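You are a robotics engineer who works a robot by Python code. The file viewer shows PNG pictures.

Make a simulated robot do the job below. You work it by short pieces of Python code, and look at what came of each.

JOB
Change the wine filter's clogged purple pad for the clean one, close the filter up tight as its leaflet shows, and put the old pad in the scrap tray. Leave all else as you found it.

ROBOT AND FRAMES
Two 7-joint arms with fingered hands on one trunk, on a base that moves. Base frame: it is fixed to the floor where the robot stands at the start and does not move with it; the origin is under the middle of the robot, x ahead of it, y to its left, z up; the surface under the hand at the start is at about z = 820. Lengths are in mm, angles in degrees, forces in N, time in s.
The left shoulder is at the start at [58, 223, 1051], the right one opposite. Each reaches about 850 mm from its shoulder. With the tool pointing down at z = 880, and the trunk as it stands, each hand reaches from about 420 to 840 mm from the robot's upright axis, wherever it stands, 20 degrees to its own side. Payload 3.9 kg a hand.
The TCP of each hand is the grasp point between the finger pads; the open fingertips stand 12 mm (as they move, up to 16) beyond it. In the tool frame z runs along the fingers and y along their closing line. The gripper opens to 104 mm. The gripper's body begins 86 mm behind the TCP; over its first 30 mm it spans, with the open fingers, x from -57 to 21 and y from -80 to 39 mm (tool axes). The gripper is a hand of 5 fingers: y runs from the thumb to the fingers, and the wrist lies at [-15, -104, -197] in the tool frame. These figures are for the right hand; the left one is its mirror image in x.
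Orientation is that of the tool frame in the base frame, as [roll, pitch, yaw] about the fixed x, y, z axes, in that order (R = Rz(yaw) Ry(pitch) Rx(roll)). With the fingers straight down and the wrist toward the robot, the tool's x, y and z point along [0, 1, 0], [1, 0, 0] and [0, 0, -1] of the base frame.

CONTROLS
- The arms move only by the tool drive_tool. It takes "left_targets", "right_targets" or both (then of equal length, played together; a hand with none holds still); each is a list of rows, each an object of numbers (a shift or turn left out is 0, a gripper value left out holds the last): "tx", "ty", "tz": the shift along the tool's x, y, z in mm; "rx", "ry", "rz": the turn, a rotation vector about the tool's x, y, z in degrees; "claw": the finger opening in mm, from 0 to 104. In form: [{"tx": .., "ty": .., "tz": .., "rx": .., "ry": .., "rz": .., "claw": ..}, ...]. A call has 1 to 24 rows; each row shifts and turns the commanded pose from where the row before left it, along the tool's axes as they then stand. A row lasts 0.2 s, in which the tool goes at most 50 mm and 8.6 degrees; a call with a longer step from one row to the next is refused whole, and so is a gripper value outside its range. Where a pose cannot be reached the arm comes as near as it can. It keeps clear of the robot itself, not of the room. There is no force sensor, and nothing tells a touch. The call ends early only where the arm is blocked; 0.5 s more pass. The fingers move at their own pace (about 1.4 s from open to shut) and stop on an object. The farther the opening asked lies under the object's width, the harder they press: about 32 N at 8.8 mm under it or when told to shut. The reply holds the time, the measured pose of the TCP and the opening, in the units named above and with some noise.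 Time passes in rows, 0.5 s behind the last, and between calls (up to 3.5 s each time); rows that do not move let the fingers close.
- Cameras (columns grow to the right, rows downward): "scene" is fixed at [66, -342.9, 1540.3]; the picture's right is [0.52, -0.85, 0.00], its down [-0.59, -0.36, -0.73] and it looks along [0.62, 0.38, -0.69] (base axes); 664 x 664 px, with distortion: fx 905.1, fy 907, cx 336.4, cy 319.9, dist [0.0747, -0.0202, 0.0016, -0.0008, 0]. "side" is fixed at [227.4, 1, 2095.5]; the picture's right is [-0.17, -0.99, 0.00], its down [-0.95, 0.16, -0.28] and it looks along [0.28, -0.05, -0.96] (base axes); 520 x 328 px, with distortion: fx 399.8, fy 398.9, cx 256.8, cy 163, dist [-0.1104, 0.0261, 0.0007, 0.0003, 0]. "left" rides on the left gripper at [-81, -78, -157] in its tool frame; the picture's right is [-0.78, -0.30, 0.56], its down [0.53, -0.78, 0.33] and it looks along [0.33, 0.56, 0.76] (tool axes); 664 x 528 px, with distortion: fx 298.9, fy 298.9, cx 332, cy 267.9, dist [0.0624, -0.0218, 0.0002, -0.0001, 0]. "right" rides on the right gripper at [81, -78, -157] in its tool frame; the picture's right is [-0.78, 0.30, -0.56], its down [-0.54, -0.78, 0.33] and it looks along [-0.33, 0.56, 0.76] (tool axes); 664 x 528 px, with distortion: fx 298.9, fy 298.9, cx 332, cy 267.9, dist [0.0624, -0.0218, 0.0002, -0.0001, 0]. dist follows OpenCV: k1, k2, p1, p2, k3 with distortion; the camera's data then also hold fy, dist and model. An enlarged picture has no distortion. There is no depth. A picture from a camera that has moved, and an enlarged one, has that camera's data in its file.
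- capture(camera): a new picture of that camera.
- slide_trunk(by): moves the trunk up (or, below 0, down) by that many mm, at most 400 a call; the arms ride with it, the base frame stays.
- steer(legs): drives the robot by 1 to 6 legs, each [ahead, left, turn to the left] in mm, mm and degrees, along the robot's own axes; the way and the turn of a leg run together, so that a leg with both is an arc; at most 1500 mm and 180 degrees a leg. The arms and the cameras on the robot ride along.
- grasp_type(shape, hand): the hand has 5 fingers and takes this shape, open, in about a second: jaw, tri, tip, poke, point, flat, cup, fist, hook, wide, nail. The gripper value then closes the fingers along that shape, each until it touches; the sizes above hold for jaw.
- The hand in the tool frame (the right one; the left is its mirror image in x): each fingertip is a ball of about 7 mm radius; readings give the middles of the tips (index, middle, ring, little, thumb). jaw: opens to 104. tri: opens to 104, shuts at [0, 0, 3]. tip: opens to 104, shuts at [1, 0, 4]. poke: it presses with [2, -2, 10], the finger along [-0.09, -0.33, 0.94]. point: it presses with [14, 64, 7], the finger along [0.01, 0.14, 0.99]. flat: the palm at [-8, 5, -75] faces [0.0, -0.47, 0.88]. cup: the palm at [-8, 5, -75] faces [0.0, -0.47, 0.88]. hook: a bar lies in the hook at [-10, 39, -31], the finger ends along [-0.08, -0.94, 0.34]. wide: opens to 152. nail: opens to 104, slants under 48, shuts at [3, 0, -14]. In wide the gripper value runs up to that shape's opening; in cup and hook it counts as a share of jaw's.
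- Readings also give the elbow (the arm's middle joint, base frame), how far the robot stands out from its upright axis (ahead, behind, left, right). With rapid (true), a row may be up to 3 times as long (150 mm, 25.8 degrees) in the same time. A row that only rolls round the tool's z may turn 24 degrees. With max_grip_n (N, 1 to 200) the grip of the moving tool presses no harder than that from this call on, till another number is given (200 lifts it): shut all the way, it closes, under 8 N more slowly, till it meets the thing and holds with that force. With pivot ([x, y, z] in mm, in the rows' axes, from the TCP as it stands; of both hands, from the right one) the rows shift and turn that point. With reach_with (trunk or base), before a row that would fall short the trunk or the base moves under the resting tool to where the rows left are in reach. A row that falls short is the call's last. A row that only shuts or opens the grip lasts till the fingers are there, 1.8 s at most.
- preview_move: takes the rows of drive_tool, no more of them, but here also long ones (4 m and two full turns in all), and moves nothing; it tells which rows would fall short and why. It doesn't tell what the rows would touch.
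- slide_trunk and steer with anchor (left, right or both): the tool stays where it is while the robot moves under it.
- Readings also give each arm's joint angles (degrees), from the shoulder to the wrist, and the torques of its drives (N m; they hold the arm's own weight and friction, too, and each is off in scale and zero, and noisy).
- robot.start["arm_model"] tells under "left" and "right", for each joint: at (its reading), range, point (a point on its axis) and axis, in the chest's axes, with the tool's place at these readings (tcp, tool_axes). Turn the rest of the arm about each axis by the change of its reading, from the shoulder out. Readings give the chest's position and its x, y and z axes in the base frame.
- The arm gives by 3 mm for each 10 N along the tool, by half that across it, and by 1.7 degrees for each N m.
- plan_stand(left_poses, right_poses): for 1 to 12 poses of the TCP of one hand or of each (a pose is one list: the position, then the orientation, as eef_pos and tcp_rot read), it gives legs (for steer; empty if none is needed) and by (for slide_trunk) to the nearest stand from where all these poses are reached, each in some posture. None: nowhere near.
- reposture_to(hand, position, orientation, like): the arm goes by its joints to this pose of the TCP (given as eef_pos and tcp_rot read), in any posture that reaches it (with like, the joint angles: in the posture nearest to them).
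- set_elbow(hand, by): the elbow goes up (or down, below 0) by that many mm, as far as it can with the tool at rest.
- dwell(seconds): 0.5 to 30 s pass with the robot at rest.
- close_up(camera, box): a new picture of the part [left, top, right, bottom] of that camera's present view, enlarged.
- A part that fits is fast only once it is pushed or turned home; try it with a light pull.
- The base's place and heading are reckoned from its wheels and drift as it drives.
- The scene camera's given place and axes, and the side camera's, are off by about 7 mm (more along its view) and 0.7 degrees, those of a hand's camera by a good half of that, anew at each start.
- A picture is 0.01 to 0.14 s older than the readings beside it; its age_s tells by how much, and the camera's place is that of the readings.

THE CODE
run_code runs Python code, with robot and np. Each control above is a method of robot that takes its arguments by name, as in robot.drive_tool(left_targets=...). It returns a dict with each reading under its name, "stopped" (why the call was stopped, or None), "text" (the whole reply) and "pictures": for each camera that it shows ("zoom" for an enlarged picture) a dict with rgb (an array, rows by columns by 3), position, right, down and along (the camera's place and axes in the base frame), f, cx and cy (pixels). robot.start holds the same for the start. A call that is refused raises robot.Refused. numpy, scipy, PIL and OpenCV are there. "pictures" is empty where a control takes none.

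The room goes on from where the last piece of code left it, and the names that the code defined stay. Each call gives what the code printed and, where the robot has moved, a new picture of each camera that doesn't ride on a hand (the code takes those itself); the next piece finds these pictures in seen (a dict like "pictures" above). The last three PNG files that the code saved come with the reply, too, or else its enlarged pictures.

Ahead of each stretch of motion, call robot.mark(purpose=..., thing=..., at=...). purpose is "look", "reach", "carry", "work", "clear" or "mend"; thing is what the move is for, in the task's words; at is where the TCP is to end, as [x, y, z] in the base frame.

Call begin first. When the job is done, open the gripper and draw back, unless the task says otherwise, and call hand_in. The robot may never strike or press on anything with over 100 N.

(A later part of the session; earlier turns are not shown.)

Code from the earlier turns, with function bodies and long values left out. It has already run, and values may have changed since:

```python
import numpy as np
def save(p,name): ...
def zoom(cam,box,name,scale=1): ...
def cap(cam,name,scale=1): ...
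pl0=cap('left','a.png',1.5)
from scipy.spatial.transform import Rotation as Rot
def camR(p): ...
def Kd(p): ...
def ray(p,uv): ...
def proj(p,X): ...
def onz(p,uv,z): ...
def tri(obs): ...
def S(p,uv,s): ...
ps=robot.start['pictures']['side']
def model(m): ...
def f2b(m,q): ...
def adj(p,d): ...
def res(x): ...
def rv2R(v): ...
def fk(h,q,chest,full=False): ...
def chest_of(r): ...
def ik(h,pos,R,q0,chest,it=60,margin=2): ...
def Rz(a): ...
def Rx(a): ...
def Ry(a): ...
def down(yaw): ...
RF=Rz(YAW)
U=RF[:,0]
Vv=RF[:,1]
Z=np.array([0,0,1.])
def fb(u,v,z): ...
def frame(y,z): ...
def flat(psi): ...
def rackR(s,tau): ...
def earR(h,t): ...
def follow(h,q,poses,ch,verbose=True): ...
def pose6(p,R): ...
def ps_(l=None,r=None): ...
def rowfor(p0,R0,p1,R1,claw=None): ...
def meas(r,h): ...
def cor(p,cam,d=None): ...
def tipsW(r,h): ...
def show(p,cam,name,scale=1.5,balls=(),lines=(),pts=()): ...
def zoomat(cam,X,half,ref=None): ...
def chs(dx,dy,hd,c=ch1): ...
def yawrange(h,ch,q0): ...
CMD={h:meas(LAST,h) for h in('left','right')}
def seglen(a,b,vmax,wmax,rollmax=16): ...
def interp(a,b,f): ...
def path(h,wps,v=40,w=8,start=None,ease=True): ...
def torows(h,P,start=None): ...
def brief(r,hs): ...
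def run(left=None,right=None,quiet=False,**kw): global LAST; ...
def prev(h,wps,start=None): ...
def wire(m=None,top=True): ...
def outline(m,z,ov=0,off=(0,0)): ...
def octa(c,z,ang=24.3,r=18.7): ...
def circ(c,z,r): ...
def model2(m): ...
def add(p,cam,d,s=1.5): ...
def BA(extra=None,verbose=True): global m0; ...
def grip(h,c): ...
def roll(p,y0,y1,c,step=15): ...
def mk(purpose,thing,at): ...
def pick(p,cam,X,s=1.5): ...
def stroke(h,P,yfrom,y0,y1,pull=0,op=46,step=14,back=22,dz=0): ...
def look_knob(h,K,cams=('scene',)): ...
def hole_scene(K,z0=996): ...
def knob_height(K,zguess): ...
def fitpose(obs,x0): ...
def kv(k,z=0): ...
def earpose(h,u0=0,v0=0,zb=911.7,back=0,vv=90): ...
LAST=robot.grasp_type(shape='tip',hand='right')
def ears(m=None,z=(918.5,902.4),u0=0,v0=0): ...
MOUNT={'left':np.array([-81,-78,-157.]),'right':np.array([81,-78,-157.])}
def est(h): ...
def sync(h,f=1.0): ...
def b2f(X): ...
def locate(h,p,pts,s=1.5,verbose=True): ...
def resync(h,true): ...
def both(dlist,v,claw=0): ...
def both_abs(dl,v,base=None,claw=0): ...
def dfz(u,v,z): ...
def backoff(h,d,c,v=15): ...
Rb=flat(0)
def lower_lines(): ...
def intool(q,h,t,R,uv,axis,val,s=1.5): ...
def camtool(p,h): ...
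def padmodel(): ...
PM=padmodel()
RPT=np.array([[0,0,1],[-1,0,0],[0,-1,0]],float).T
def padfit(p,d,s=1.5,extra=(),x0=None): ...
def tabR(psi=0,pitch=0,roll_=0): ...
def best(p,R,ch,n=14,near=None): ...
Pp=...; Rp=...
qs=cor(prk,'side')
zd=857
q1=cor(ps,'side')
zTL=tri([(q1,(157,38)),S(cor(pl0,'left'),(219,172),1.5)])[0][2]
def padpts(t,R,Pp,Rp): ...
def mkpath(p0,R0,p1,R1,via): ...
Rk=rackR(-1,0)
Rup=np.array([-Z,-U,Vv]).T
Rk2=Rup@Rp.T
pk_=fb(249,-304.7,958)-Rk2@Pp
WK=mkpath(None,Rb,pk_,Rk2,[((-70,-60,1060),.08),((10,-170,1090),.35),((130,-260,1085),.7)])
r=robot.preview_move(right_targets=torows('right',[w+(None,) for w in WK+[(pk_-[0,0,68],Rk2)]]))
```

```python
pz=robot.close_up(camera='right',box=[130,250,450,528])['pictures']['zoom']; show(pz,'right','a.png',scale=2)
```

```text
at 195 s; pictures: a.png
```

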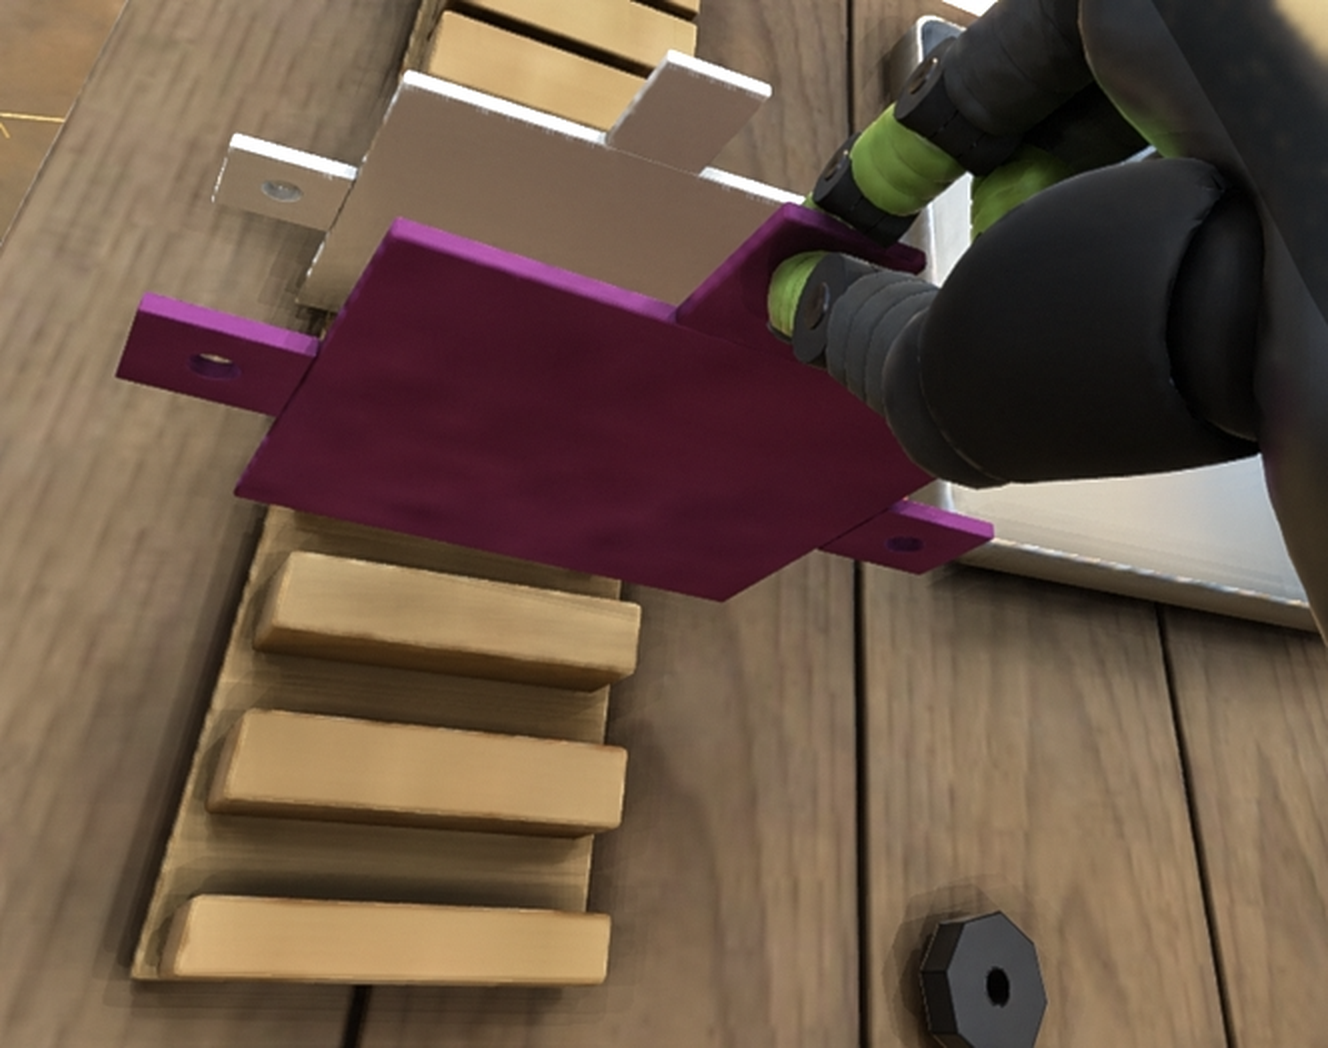

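```python
Pp,Rp=padfit(pz,dict(tabOR=(781,218),tabRR=(675,322),FR=(392,235),earRoot=(316,356),earOF=(140,310),earOB=(117,376),earRB=(274,415),BR=(235,495),BL=(723,601),holeR=(213,367),holeL=(905,544),LearOB=(919,574),LearOF=(993,538)),s=2)
q=cor(pz,'right'); R=meas(LAST,'right')[1]; t=np.array(pz['position'])-R@MOUNT['right']
for k in('BR','BL','tabOR','tabOL'): print(k,b2f(t+R@(Pp+Rp@PM[k])))
print('pad axes',(RF.T@R@Rp).round(3).tolist())
for n,uv in dict(D2br=(292,551),D2fr=(641,604),D2fl=(635,672),D1br=(245,710),D1fr=(627,748),D0br=(191,896),D0fr=(610,914)).items(): print(n,b2f(onz(*S(q,uv,2),857)))
obs=[S(q,uv,2)+(PM[k],) for k,uv in dict(tabOR=(668,62),tabOL=(768,97),tabRR=(607,146),tabRL=(700,176),FR=(404,84),earRoot=(354,179),earOF=(230,147),earOB=(212,202),BR=(296,303),holeR=(281,190)).items()]
Pc2,Rc2,er=fitpose(obs,np.r_[fb(250,-380,893),Rot.from_matrix(Rup).as_rotvec()]); print(b2f(Pc2),(RF.T@Rc2).round(3).tolist(),er,'tab end',b2f(Pc2+Rc2@[-105.2,0,0]))
print(b2f(t),b2f(CMD['right'][0]))
```

```text
pad centre in tool [-12.2 -18.4  93.5] turn from ideal (u,v,up axes) [-9.75, -14.16, 5.92] rms 0.86 tab end [ 0.6  6.3 -8. ]
BR [ 317.1 -302.2  892.9]
BL [ 186.6 -296.6  890.6]
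tabOR [ 262.1 -305.8 1062.5]
tabOL [ 235.2 -304.6 1062. ]
pad axes [[0.019, -0.999, 0.042], [0.034, 0.043, 0.998], [-0.999, -0.017, 0.035]]
D2br [ 297.3 -302.3  857. ]
D2fr [ 197.5 -302.5  857. ]
D2fl [ 197.3 -284.2  857. ]
D1br [ 297.8 -264.8  857. ]
D1fr [ 197.5 -265.   857. ]
D0br [ 298.1 -227.7  857. ]
D0fr [ 197.8 -227.7  857. ]
[ 248.4 -382.3  896.7] [[0.0, -1.0, -0.003], [-0.006, -0.003, 1.0], [-1.0, -0.0, -0.006]] 0.49033887587895275 tab end [ 248.3 -381.7 1001.9]
[ 250.1 -300.9 1053.1] [ 250.7 -300.7 1053. ]
at 195 s; pictures: none, as the robot has not moved
```

```python
c,R=CMD['right']; R2=Rz(2.4)@R
c2=c+dfz(-2,-10,-24)
run(right=path('right',[(c+dfz(-1.5,-8,-10),R2,0,12),(c2,R2,0,8)]))
pz=robot.close_up(camera='right',box=[130,250,450,528])['pictures']['zoom']; show(pz,'right','a.png',scale=2)
```

```text
right t 195.9 pos [ 687.7 -497.3 1028. ] err [-2.5 -1.1 -1. ] rot err [-0.3 -0.1 -0.1] grip 0.0 q [ 103.   24. -130.   36.  -98.  103.  -53.]
at 196 s; pictures: scene, side, a.png
```

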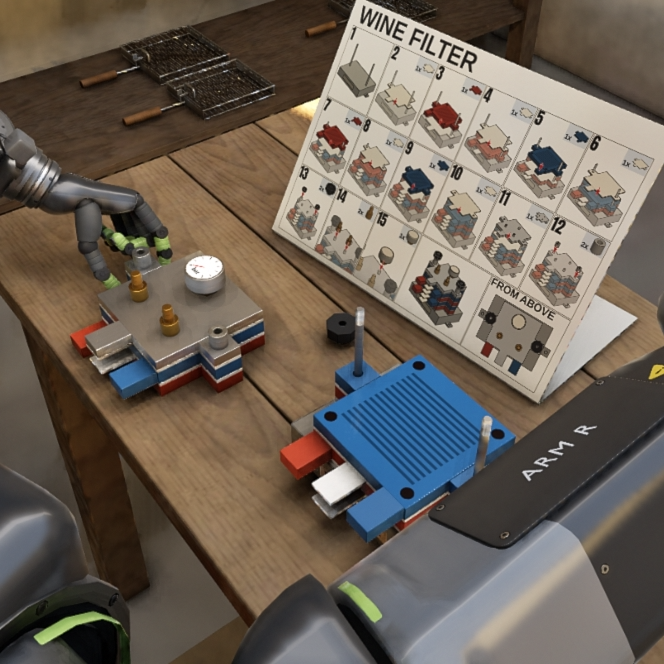

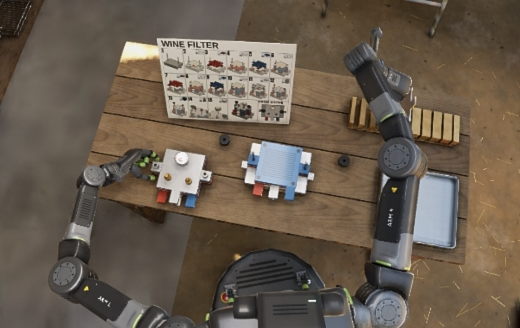

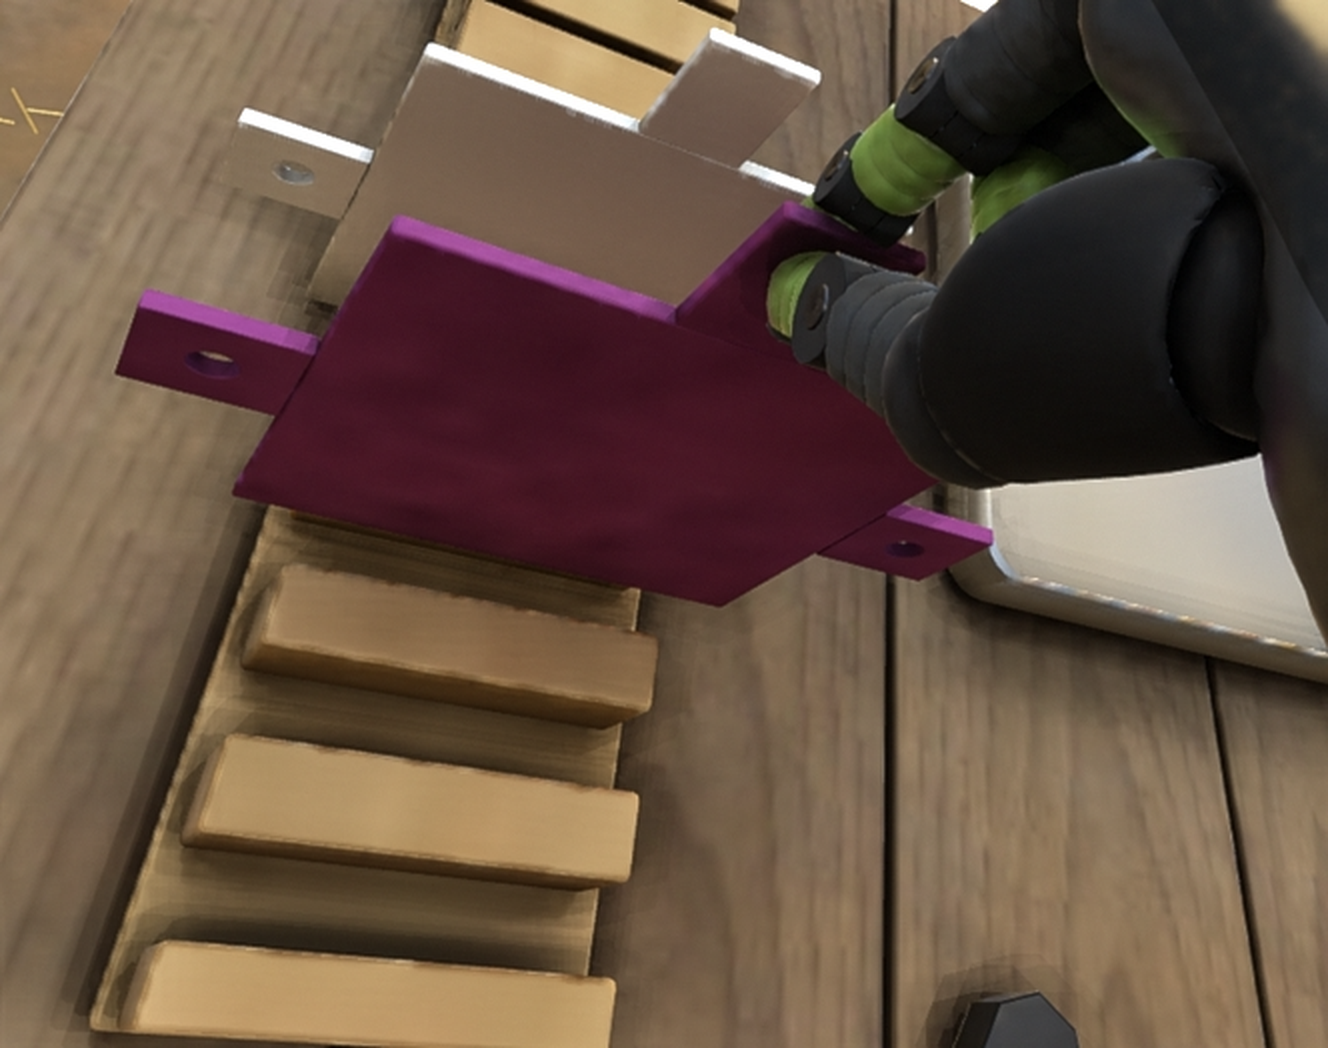

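```python
c,R=CMD['right']
run(right=path('right',[(c+dfz(0,0,-14),R,0,7),(c+dfz(0,3,-34),R,0,10),(c+dfz(0,20,-39),R,0,9),(c+dfz(0,38,-44),R,0,9),(c+dfz(0,52,-49),R,0,7)]))
print(LAST['right_fingertips'])
pz=robot.close_up(camera='right',box=[130,250,450,528])['pictures']['zoom']; show(pz,'right','a.png',scale=2)
```

```text
right t 198.9 pos [ 705.8 -447.4  978.4] err [-2.6  0.  -1.6] rot err [-0.5  0.  -0.1] grip 0.0 q [  95.   14. -128.   24.  -98.  102.  -53.]
[[1.5, 6.6, 5.2], [-9.0, -1.8, -59.8], [-25.4, -4.6, -65.7], [-37.8, -5.7, -71.4], [0.3, -4.1, 1.9]]
at 199 s; pictures: scene, side, a.png
```

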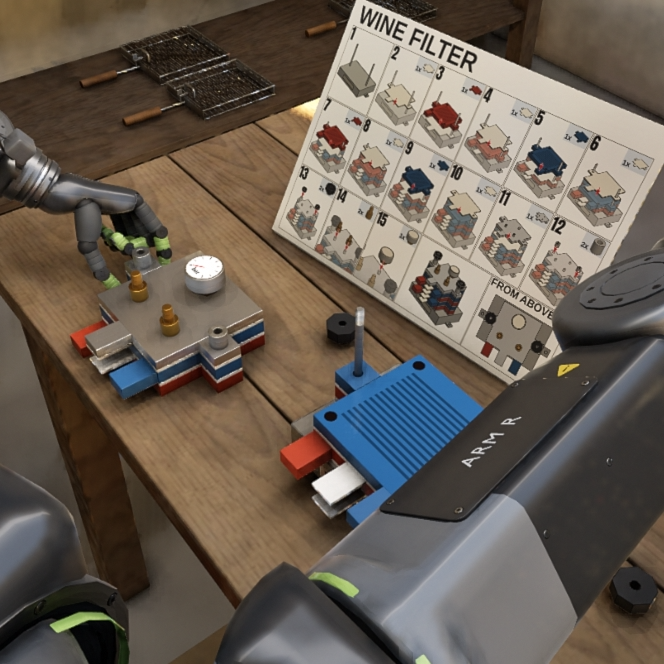

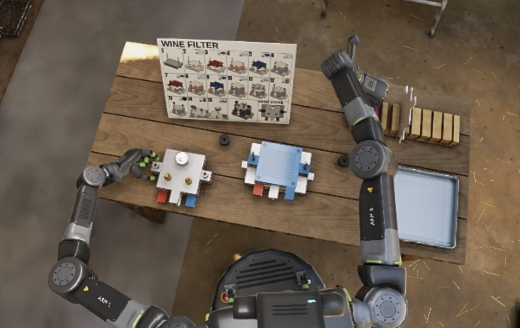

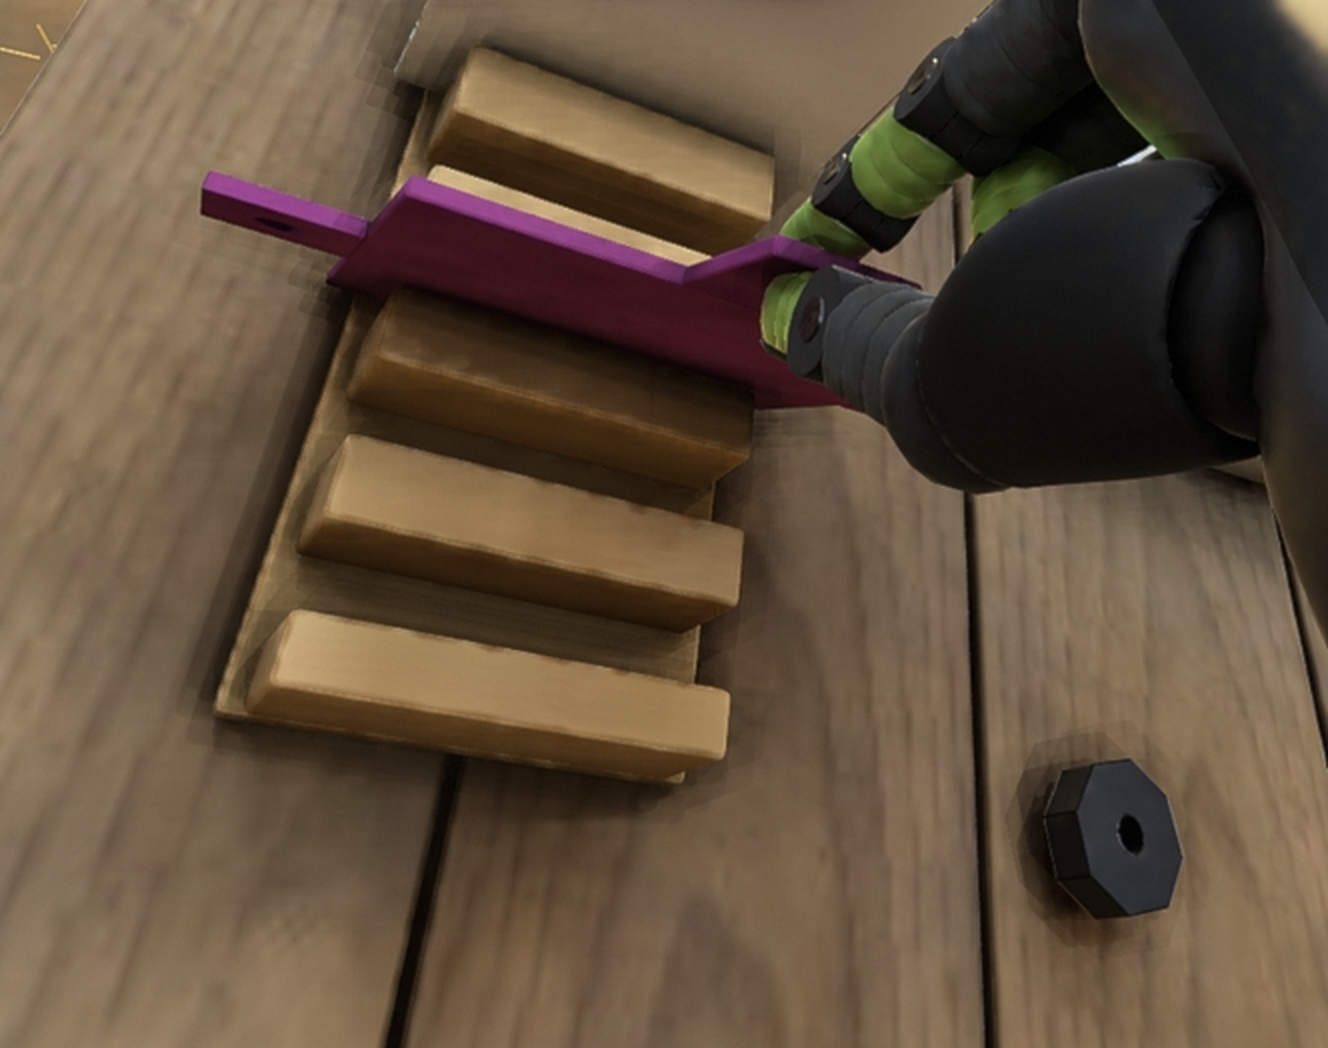

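```python
c,R=CMD['right']
Rk=rackR(-1,5)
HC=fb(249,-381,1022)
r=robot.preview_move(right_targets=torows('right',[(c+dfz(0,6,50),R,None),(HC,Rk,None),(HC-[0,0,42],Rk,None),(HC+[0,0,35],Rk,None)])); print(r['text'])
if 'every row is in reach' in r['text']:
    mk('reach','tab of the clean pad',HC-[0,0,38])
    run(right=[(c+dfz(0,2,0),R,14),(c+dfz(0,6,0),R,34)]+path('right',[(c+dfz(0,10,14),R,36,15),(c+dfz(0,4,44),R,36,25),(fb(249,-330,1036),interp((Z,R),(Z,Rk),.6)[1],34,35),(HC,Rk,32,25)],start=(c+dfz(0,6,0),R)))
    pz=robot.close_up(camera='right',box=[130,250,450,528])['pictures']['zoom']; show(pz,'right','a.png',scale=2)
```

```text
every row is in reach
right fingertips at the last pose, as now bent (base frame): [[662.0, -569.0, 1051.0], [651.0, -555.0, 1114.0], [636.0, -548.0, 1119.0], [625.0, -542.0, 1124.0], [665.0, -558.0, 1054.0]]
right t 202.0 pos [ 663.5 -563.8 1021.2] err [-2.5 -1.6 -0.8] rot err [-0.  -0.1 -0.1] grip 29.9 q [ 107.   42. -121.   50. -103.   94.  -63.]
at 202 s; pictures: scene, side, a.png
```

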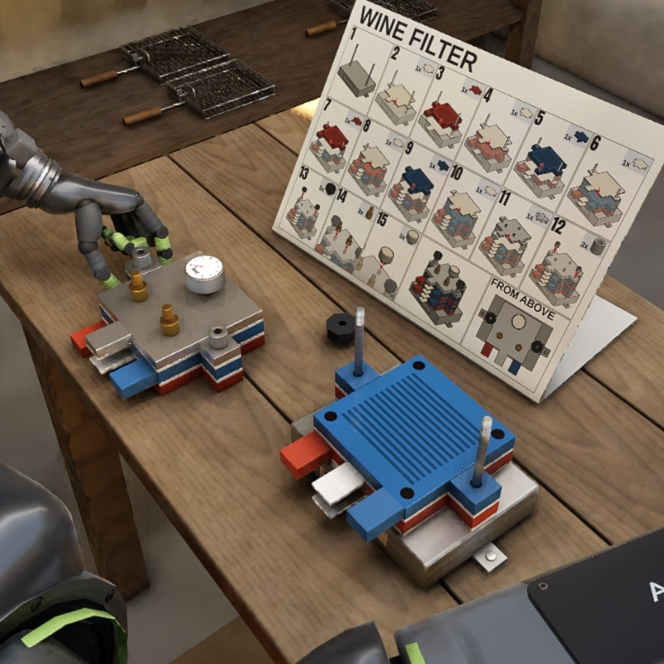

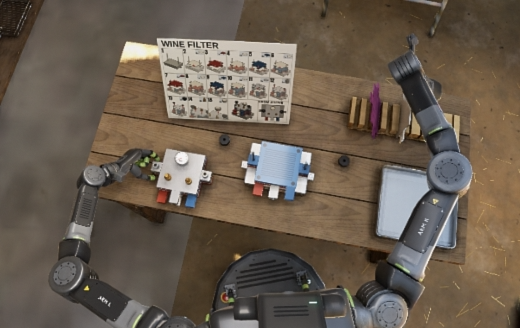

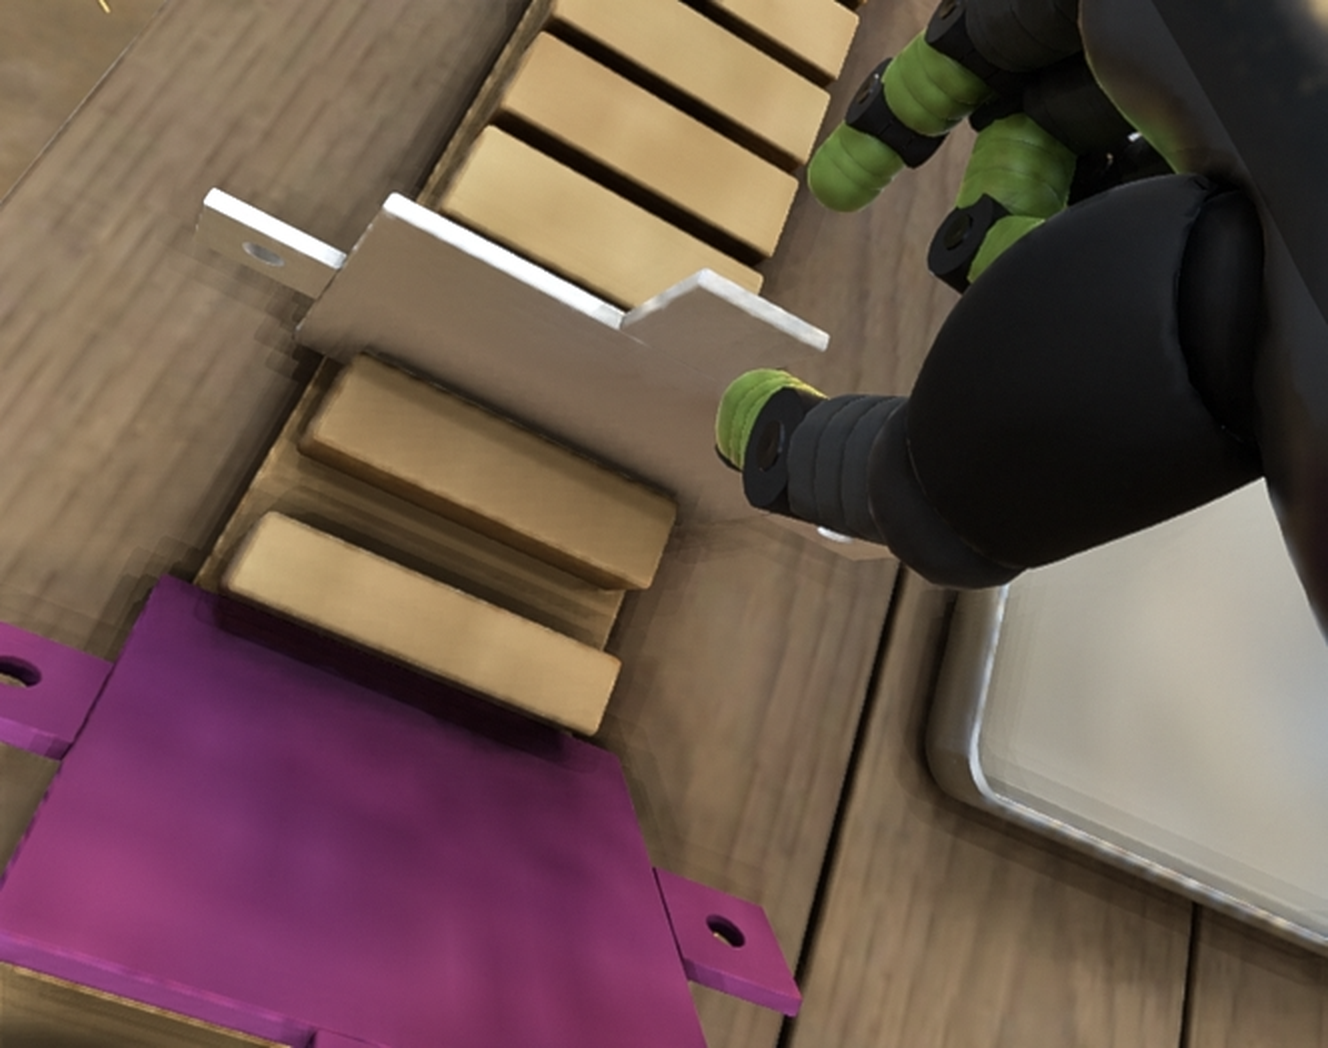

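```python
Pq,Rq=padfit(pz,dict(tabOR=(696,282),tabOL=(826,352),tabRR=(620,329),FR=(384,208),earRoot=(340,268),earOF=(204,203),earOB=(196,246),BR=(296,336),holeR=(263,254)),s=2,x0=np.r_[0,0,130,Rot.from_matrix(RPT).as_rotvec()])
c,R=CMD['right']; print('tab end by aim',b2f(c+R@(Pq+Rq@[-105.2,0,-1.8])),'by reading',b2f(est('right')[0]+R@(Pq+Rq@[-105.2,0,-1.8])))
```

```text
pad centre in tool [-11.8  -0.2 123.7] turn from ideal (u,v,up axes) [-0.6, 0.46, 5.65] rms 0.93 tab end [-1.4 -1.1 19. ]
tab end by aim [ 249.3 -381.7 1002.9] by reading [ 248.3 -384.3 1001.7]
at 202 s; pictures: none, as the robot has not moved
```

```python
tgt=c+R@(Pq+Rq@[-105.2+15.5,0,-1.8])-3.5*R[:,2]+R[:,0]*(-.3); print(b2f(tgt))
run(right=path('right',[(tgt,R,22,12)])+[(tgt,R,20),(tgt,R,0)],max_grip_n=18)
print(LAST['right_fingertips'])
pz=robot.close_up(camera='right',box=[130,250,450,528])['pictures']['zoom']; show(pz,'right','a.png',scale=2)
mk('carry','clean pad, up out of the rack',tgt+[0,0,62])
run(right=path('right',[(tgt+[0,0,12],R,0,6),(tgt+[0,0,62],R,0,12.5)]))
print(LAST['right_fingertips'])
pz2=robot.close_up(camera='right',box=[130,250,450,528])['pictures']['zoom']; show(pz2,'right','b.png',scale=2)
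```

```text
[ 248.5 -381.8  990.9]
right t 205.0 pos [ 663.6 -564.   991.1] err [-1.7 -1.3  0.2] rot err [-0.  -0.1 -0.2] grip 2.7 q [ 104.   42. -121.   51. -103.   91.  -61.]
[[2.5, 6.3, 3.0], [-8.5, -4.6, -53.8], [-24.2, -7.2, -62.2], [-35.6, -7.4, -67.7], [1.2, -7.3, 1.9]]
right t 206.8 pos [ 662.6 -563.  1053. ] err [-2.7 -0.3  0.1] rot err [-0.  -0.1 -0.1] grip 2.7 q [ 110.   42. -120.   50. -104.   97.  -65.]
[[2.5, 6.3, 3.0], [-7.9, -2.2, -59.8], [-24.6, -5.2, -65.9], [-37.1, -6.3, -70.9], [0.5, -7.1, 2.2]]
at 207 s; pictures: scene, side, a.png, b.png
```

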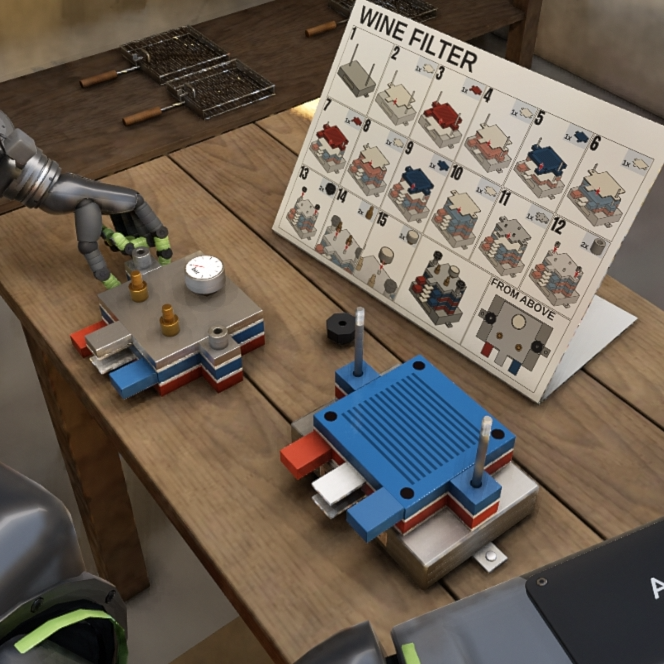

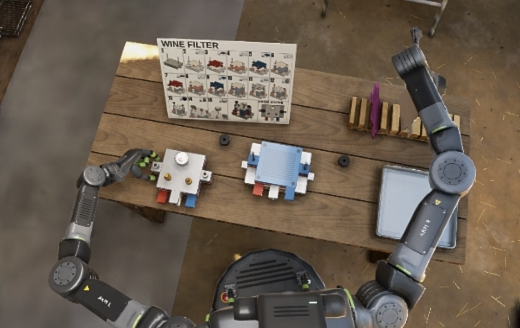

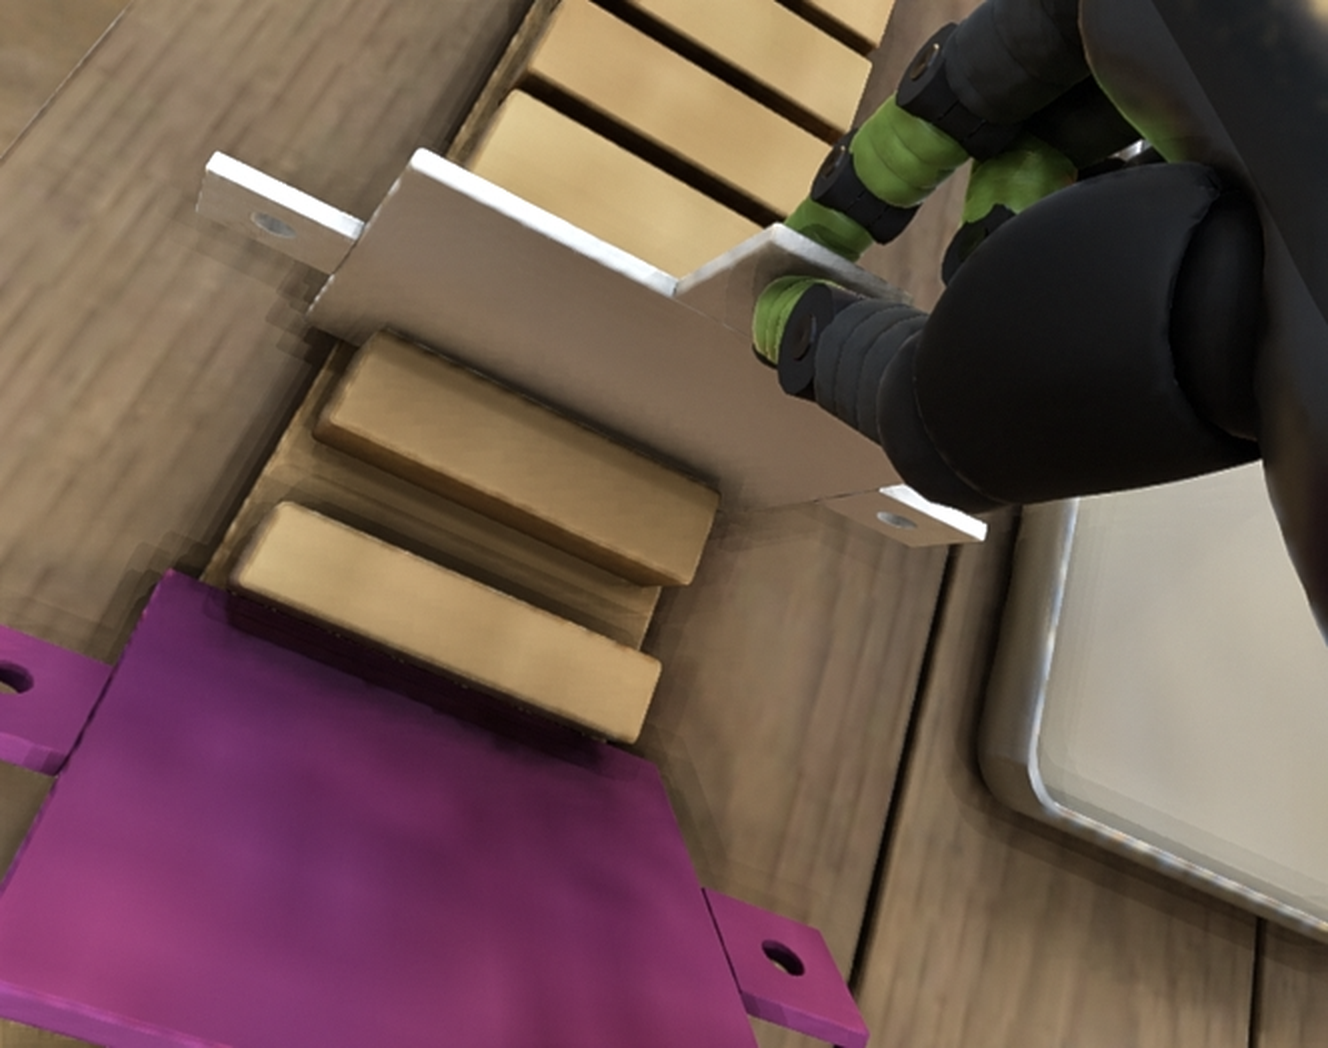

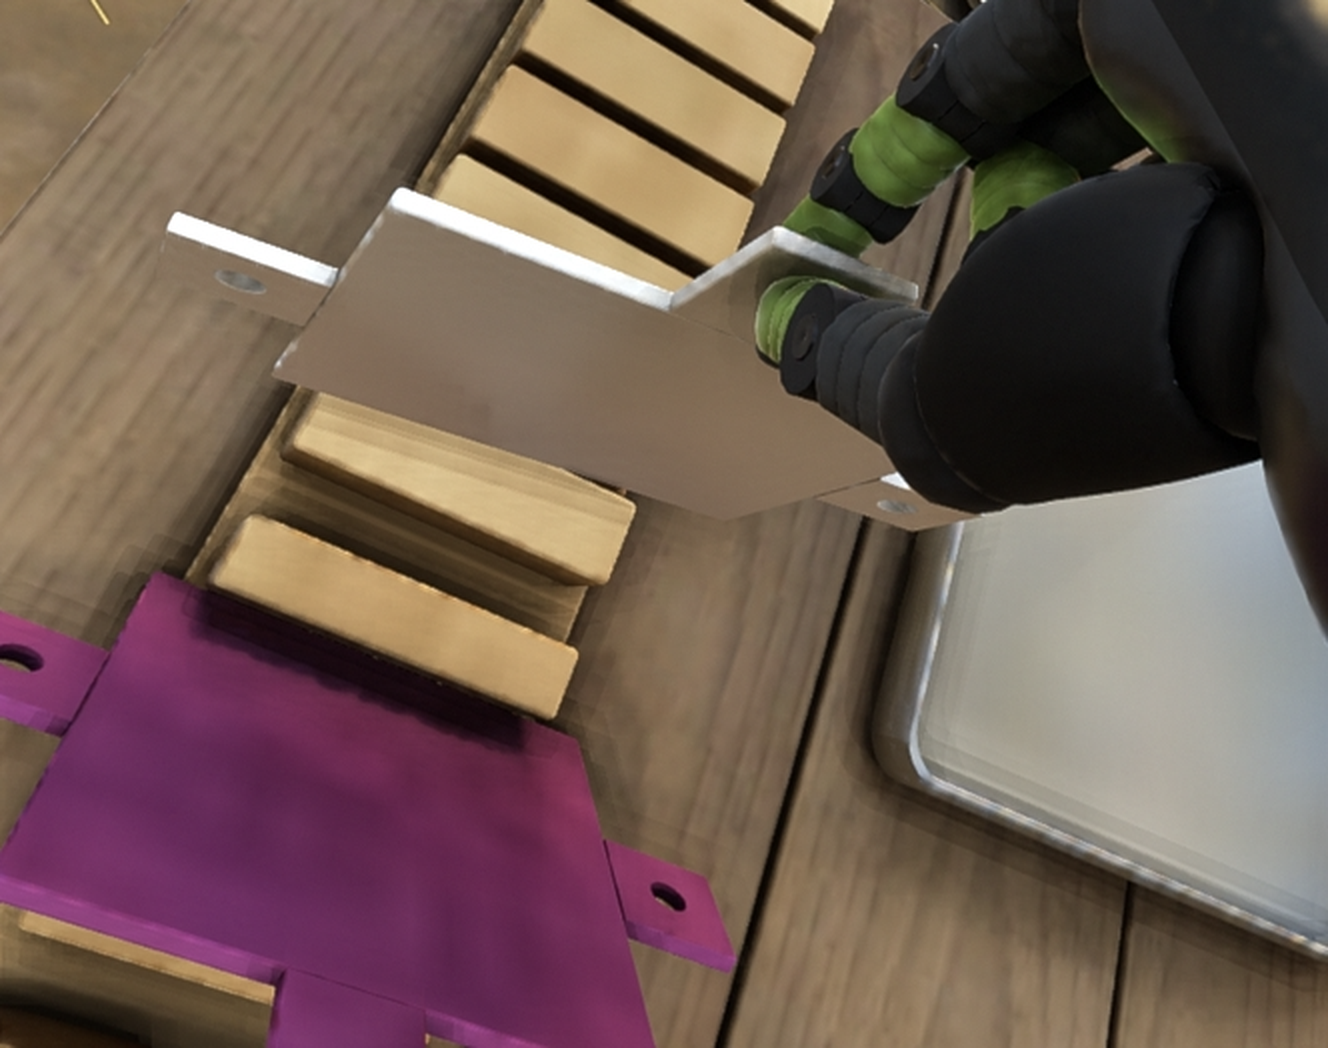

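```python
Pp,Rp=padfit(pz2,dict(tabOR=(772,243),tabRR=(668,311),FR=(392,203),earRoot=(333,286),earOF=(168,230),earOB=(158,277),BR=(273,375),BL=(724,519),holeR=(241,282),holeL=(897,507)),s=2)
Rk=CMD['right'][1]; Rend=tabR(-5,-3,5)
f=lambda x:interp((Z,Rk),(Z,Rend),x)[1]
WB=[(fb(175,-385,1085),f(.04)),(fb(70,-345,1105),f(.25)),(fb(-10,-215,1100),f(.6)),(fb(-75,-70,1062),f(.92)),(fb(-93,0,1030),Rend)]
grid=np.array([(u,v,0) for u in np.linspace(-65,65,8) for v in np.linspace(-65,65,8)]+[PM[k] for k in('earOF','earOB','LearOF','LearOB')])
pur=np.array([(249+v,-319+(65-u)*np.sin(.45),827+(65-u)*np.cos(.45)) for u,v,_ in list(grid)+[PM['tabOL'],PM['tabOR']]])
rods=np.array([(0,s*81.8,z) for s in(1,-1) for z in range(900,985,12)])
dm=[]
for p_,R_,_ in path('right',WB,v=36,w=7.5):
    X=b2f(p_+(Pp+grid@Rp.T)@R_.T); dm.append([np.linalg.norm(X[:,None]-o[None],axis=2).min() for o in(pur,rods)]+[X[:,2].min()])
print(np.array(dm).T.round())
prev('right',WB+[(fb(-93,0,915),Rend)])
follow('right',LAST['right_joint angles'],[(str(i),)+w for i,w in enumerate(WB)],chest_of(LAST));
```

```text
pad centre in tool [-8.8 -5.3 96.6] turn from ideal (u,v,up axes) [-7.01, -3.57, 5.01] rms 0.58 tab end [ 0.8  0.6 -8. ]
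[[  74.   79.   84.   72.   60.   57.   55.   47.   51.   65.   78.   92.  109.  123.  138.  154.  171.  188.  204.  217.  231.  245.]
 [ 330.  319.  310.  282.  256.  230.  207.  172.  139.  108.   79.   54.   38.   37.   49.   59.   67.   72.   73.   60.   49.   47.]
 [ 901.  910.  920.  924.  928.  935.  943.  947.  953.  961.  970.  981.  993. 1000. 1007. 1014. 1023. 1031. 1039. 1035. 1031. 1027.]]
right hand would fall short: row 4 (row 4: joint 4 at its end (1 is at the shoulder); short by 109.0 mm and 26.0 degrees; another posture of the arm reaches the last pose; with reach_with the robot looks for a place from which the rows are in reach)
right fingertips at the last pose, as now bent (base frame): [[478.0, -89.0, 907.0], [426.0, -54.0, 919.0], [427.0, -36.0, 924.0], [428.0, -24.0, 926.0], [478.0, -88.0, 920.0]]
   0 [ 120.   55. -120.   76. -104.  105.  -51.] err 0.000 worst 0.000 elbow [ 300. -504. 1286.] wrist [ 595. -437. 1284.]
   1 [ 129.   72. -113.  109.  -96.  110.  -13.] err 0.000 worst 0.000 elbow [ 219. -551. 1264.] wrist [ 471. -391. 1312.]
   2 [ 127.   66. -108.  138.  -95.   95.   57.] err 0.000 worst 0.000 elbow [ 245. -537. 1280.] wrist [ 366. -260. 1284.]
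   3 [ 128.   14. -120.  141. -110.   86.  144.] err 0.000 worst 0.045 elbow [ 382. -307. 1382.] wrist [ 307.  -81. 1194.]
   4 [ 120.   -4. -120.  127. -111.   92.  159.] err 0.000 worst 0.000 elbow [ 408. -207. 1344.] wrist [ 308.    0. 1147.]
at 207 s; pictures: scene, side
```

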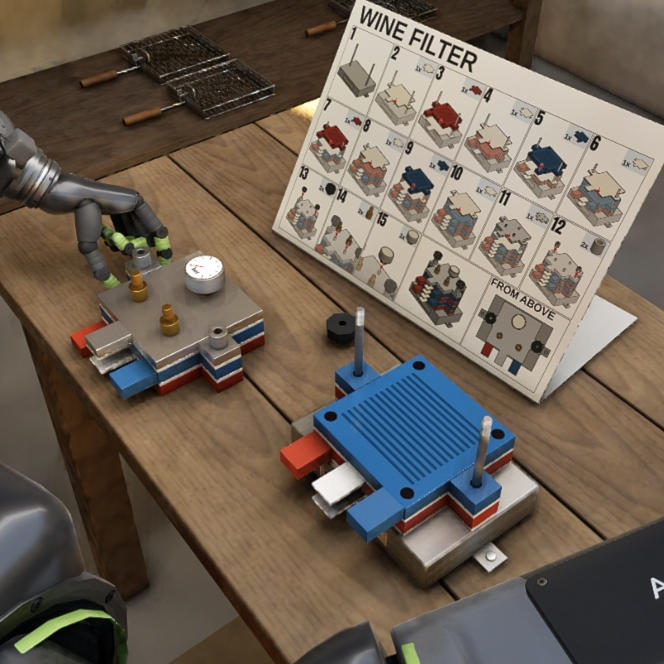

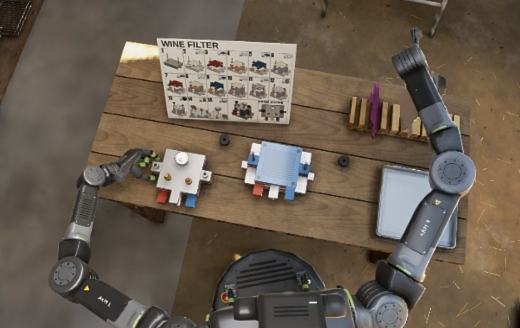

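```python
WB=[(fb(185,-385,1085),f(.04)),(fb(100,-340,1115),f(.25)),(fb(50,-200,1115),f(.55)),(fb(-30,-55,1075),f(.86)),(fb(-93,0,1030),Rend)]
dm=[]
for p_,R_,_ in path('right',WB,v=36,w=7.5):
    X=b2f(p_+(Pp+grid@Rp.T)@R_.T); dm.append([np.linalg.norm(X[:,None]-o[None],axis=2).min() for o in(pur,rods)]+[X[:,2].min(),X[:,0].max(),X[:,1].max()])
print(np.array(dm).T.round())
PB=path('right',[w+(0,) for w in WB],v=36,w=7.5); print(len(PB))
r=robot.preview_move(right_targets=torows('right',PB+[(fb(-93,0,915),Rend,0)])[:24]); print(r['text'])
follow('right',LAST['right_joint angles'],[(str(i),)+w for i,w in enumerate(WB)],chest_of(LAST));
```

```text
[[  77.   84.   70.   58.   51.   47.   41.   36.   48.   70.   93.  110.  127.  145.  163.  180.  198.  214.  231.  245.]
 [ 326.  313.  285.  258.  232.  206.  168.  132.  102.   81.   70.   66.   73.   81.   87.   83.   72.   58.   48.   47.]
 [ 905.  920.  926.  933.  942.  953.  958.  965.  974.  985.  997. 1002. 1008. 1014. 1021. 1028. 1036. 1033. 1031. 1027.]
 [ 316.  287.  273.  259.  244.  228.  224.  218.  214.  212.  209.  200.  191.  180.  168.  155.  141.  118.   94.   69.]
 [-364. -363. -347. -322. -298. -276. -236. -198. -162. -127.  -92.  -63.  -36.  -10.   14.   36.   58.   72.   85.   98.]]
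20
every row is in reach
right fingertips at the last pose, as now bent (base frame): [[478.0, -89.0, 907.0], [427.0, -54.0, 920.0], [428.0, -36.0, 924.0], [428.0, -23.0, 927.0], [478.0, -88.0, 920.0]]
   0 [ 119.   53. -120.   73. -104.  104.  -53.] err 0.000 worst 0.000 elbow [ 307. -499. 1286.] wrist [ 605. -441. 1284.]
   1 [ 128.   67. -113.  101.  -96.  109.  -17.] err 0.000 worst 0.000 elbow [ 239. -541. 1276.] wrist [ 501. -397. 1322.]
   2 [ 124.   60. -107.  123.  -93.   95.   43.] err 0.000 worst 0.000 elbow [ 273. -520. 1291.] wrist [ 438. -266. 1304.]
   3 [ 114.   27. -107.  133. -113.   95.  118.] err 0.000 worst 0.000 elbow [ 398. -376. 1308.] wrist [ 361.  -89. 1218.]
   4 [ 105.    3. -110.  127. -119.  108.  151.] err 0.000 worst 0.000 elbow [ 439. -246. 1265.] wrist [ 308.    0. 1147.]
at 207 s; pictures: scene, side
```

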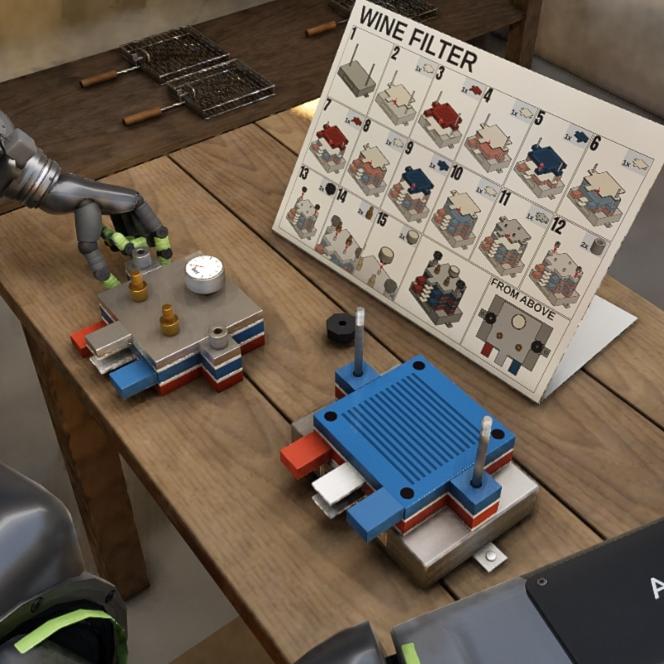

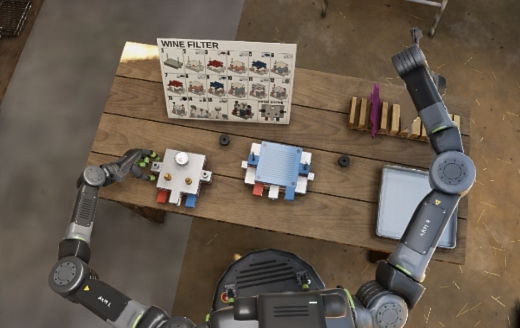

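```python
Rend=tabR(-5,-8,7)
WB=[(fb(185,-395,1090),f(.04)),(fb(98,-360,1125),f(.25)),(fb(48,-205,1125),f(.55)),(fb(-30,-55,1080),f(.86)),(fb(-93,0,1030),Rend)]
PB=path('right',[w+(0,) for w in WB],v=36,w=7.5); print(len(PB))
r=robot.preview_move(right_targets=torows('right',PB)); print(r['text'][:200])
if 'every row is in reach' in r['text']:
    mk('carry','clean pad, onto the two rods',fb(-93,0,915))
    run(right=PB,max_grip_n=32)
    print(LAST['right_fingertips'])
    pz=zoomat('right',fb(-30,-10,1005),110); show(pz,'right','a.png',scale=2,pts=[fb(0,-81.8,983.6),fb(0,81.8,983.6)])
    psd=zoomat('side',fb(-10,0,1010),90); show(psd,'side','c.png',scale=2.5,pts=[fb(0,-81.8,983.6),fb(0,81.8,983.6)])
```

```text
20
every row is in reach
right fingertips at the last pose, as now bent (base frame): [[478.0, -88.0, 1022.0], [427.0, -55.0, 1040.0], [428.0, -38.0, 1046.0], [429.0, -25.0, 1049.0], [479.0, -88.0, 1035.
right t 212.0 pos [ 478.6  -86.8 1024.2] err [ 0.2 -1.  -5.8] rot err [-0.1  0.2 -0.1] grip 0.6 q [ 108.    6. -110.  129. -116.  101.  152.]
[[2.5, 6.3, 3.0], [-7.9, -2.2, -59.8], [-24.9, -3.7, -65.3], [-37.1, -6.3, -70.9], [0.8, -5.8, 1.7]]
at 212 s; pictures: scene, side, a.png, c.png
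```

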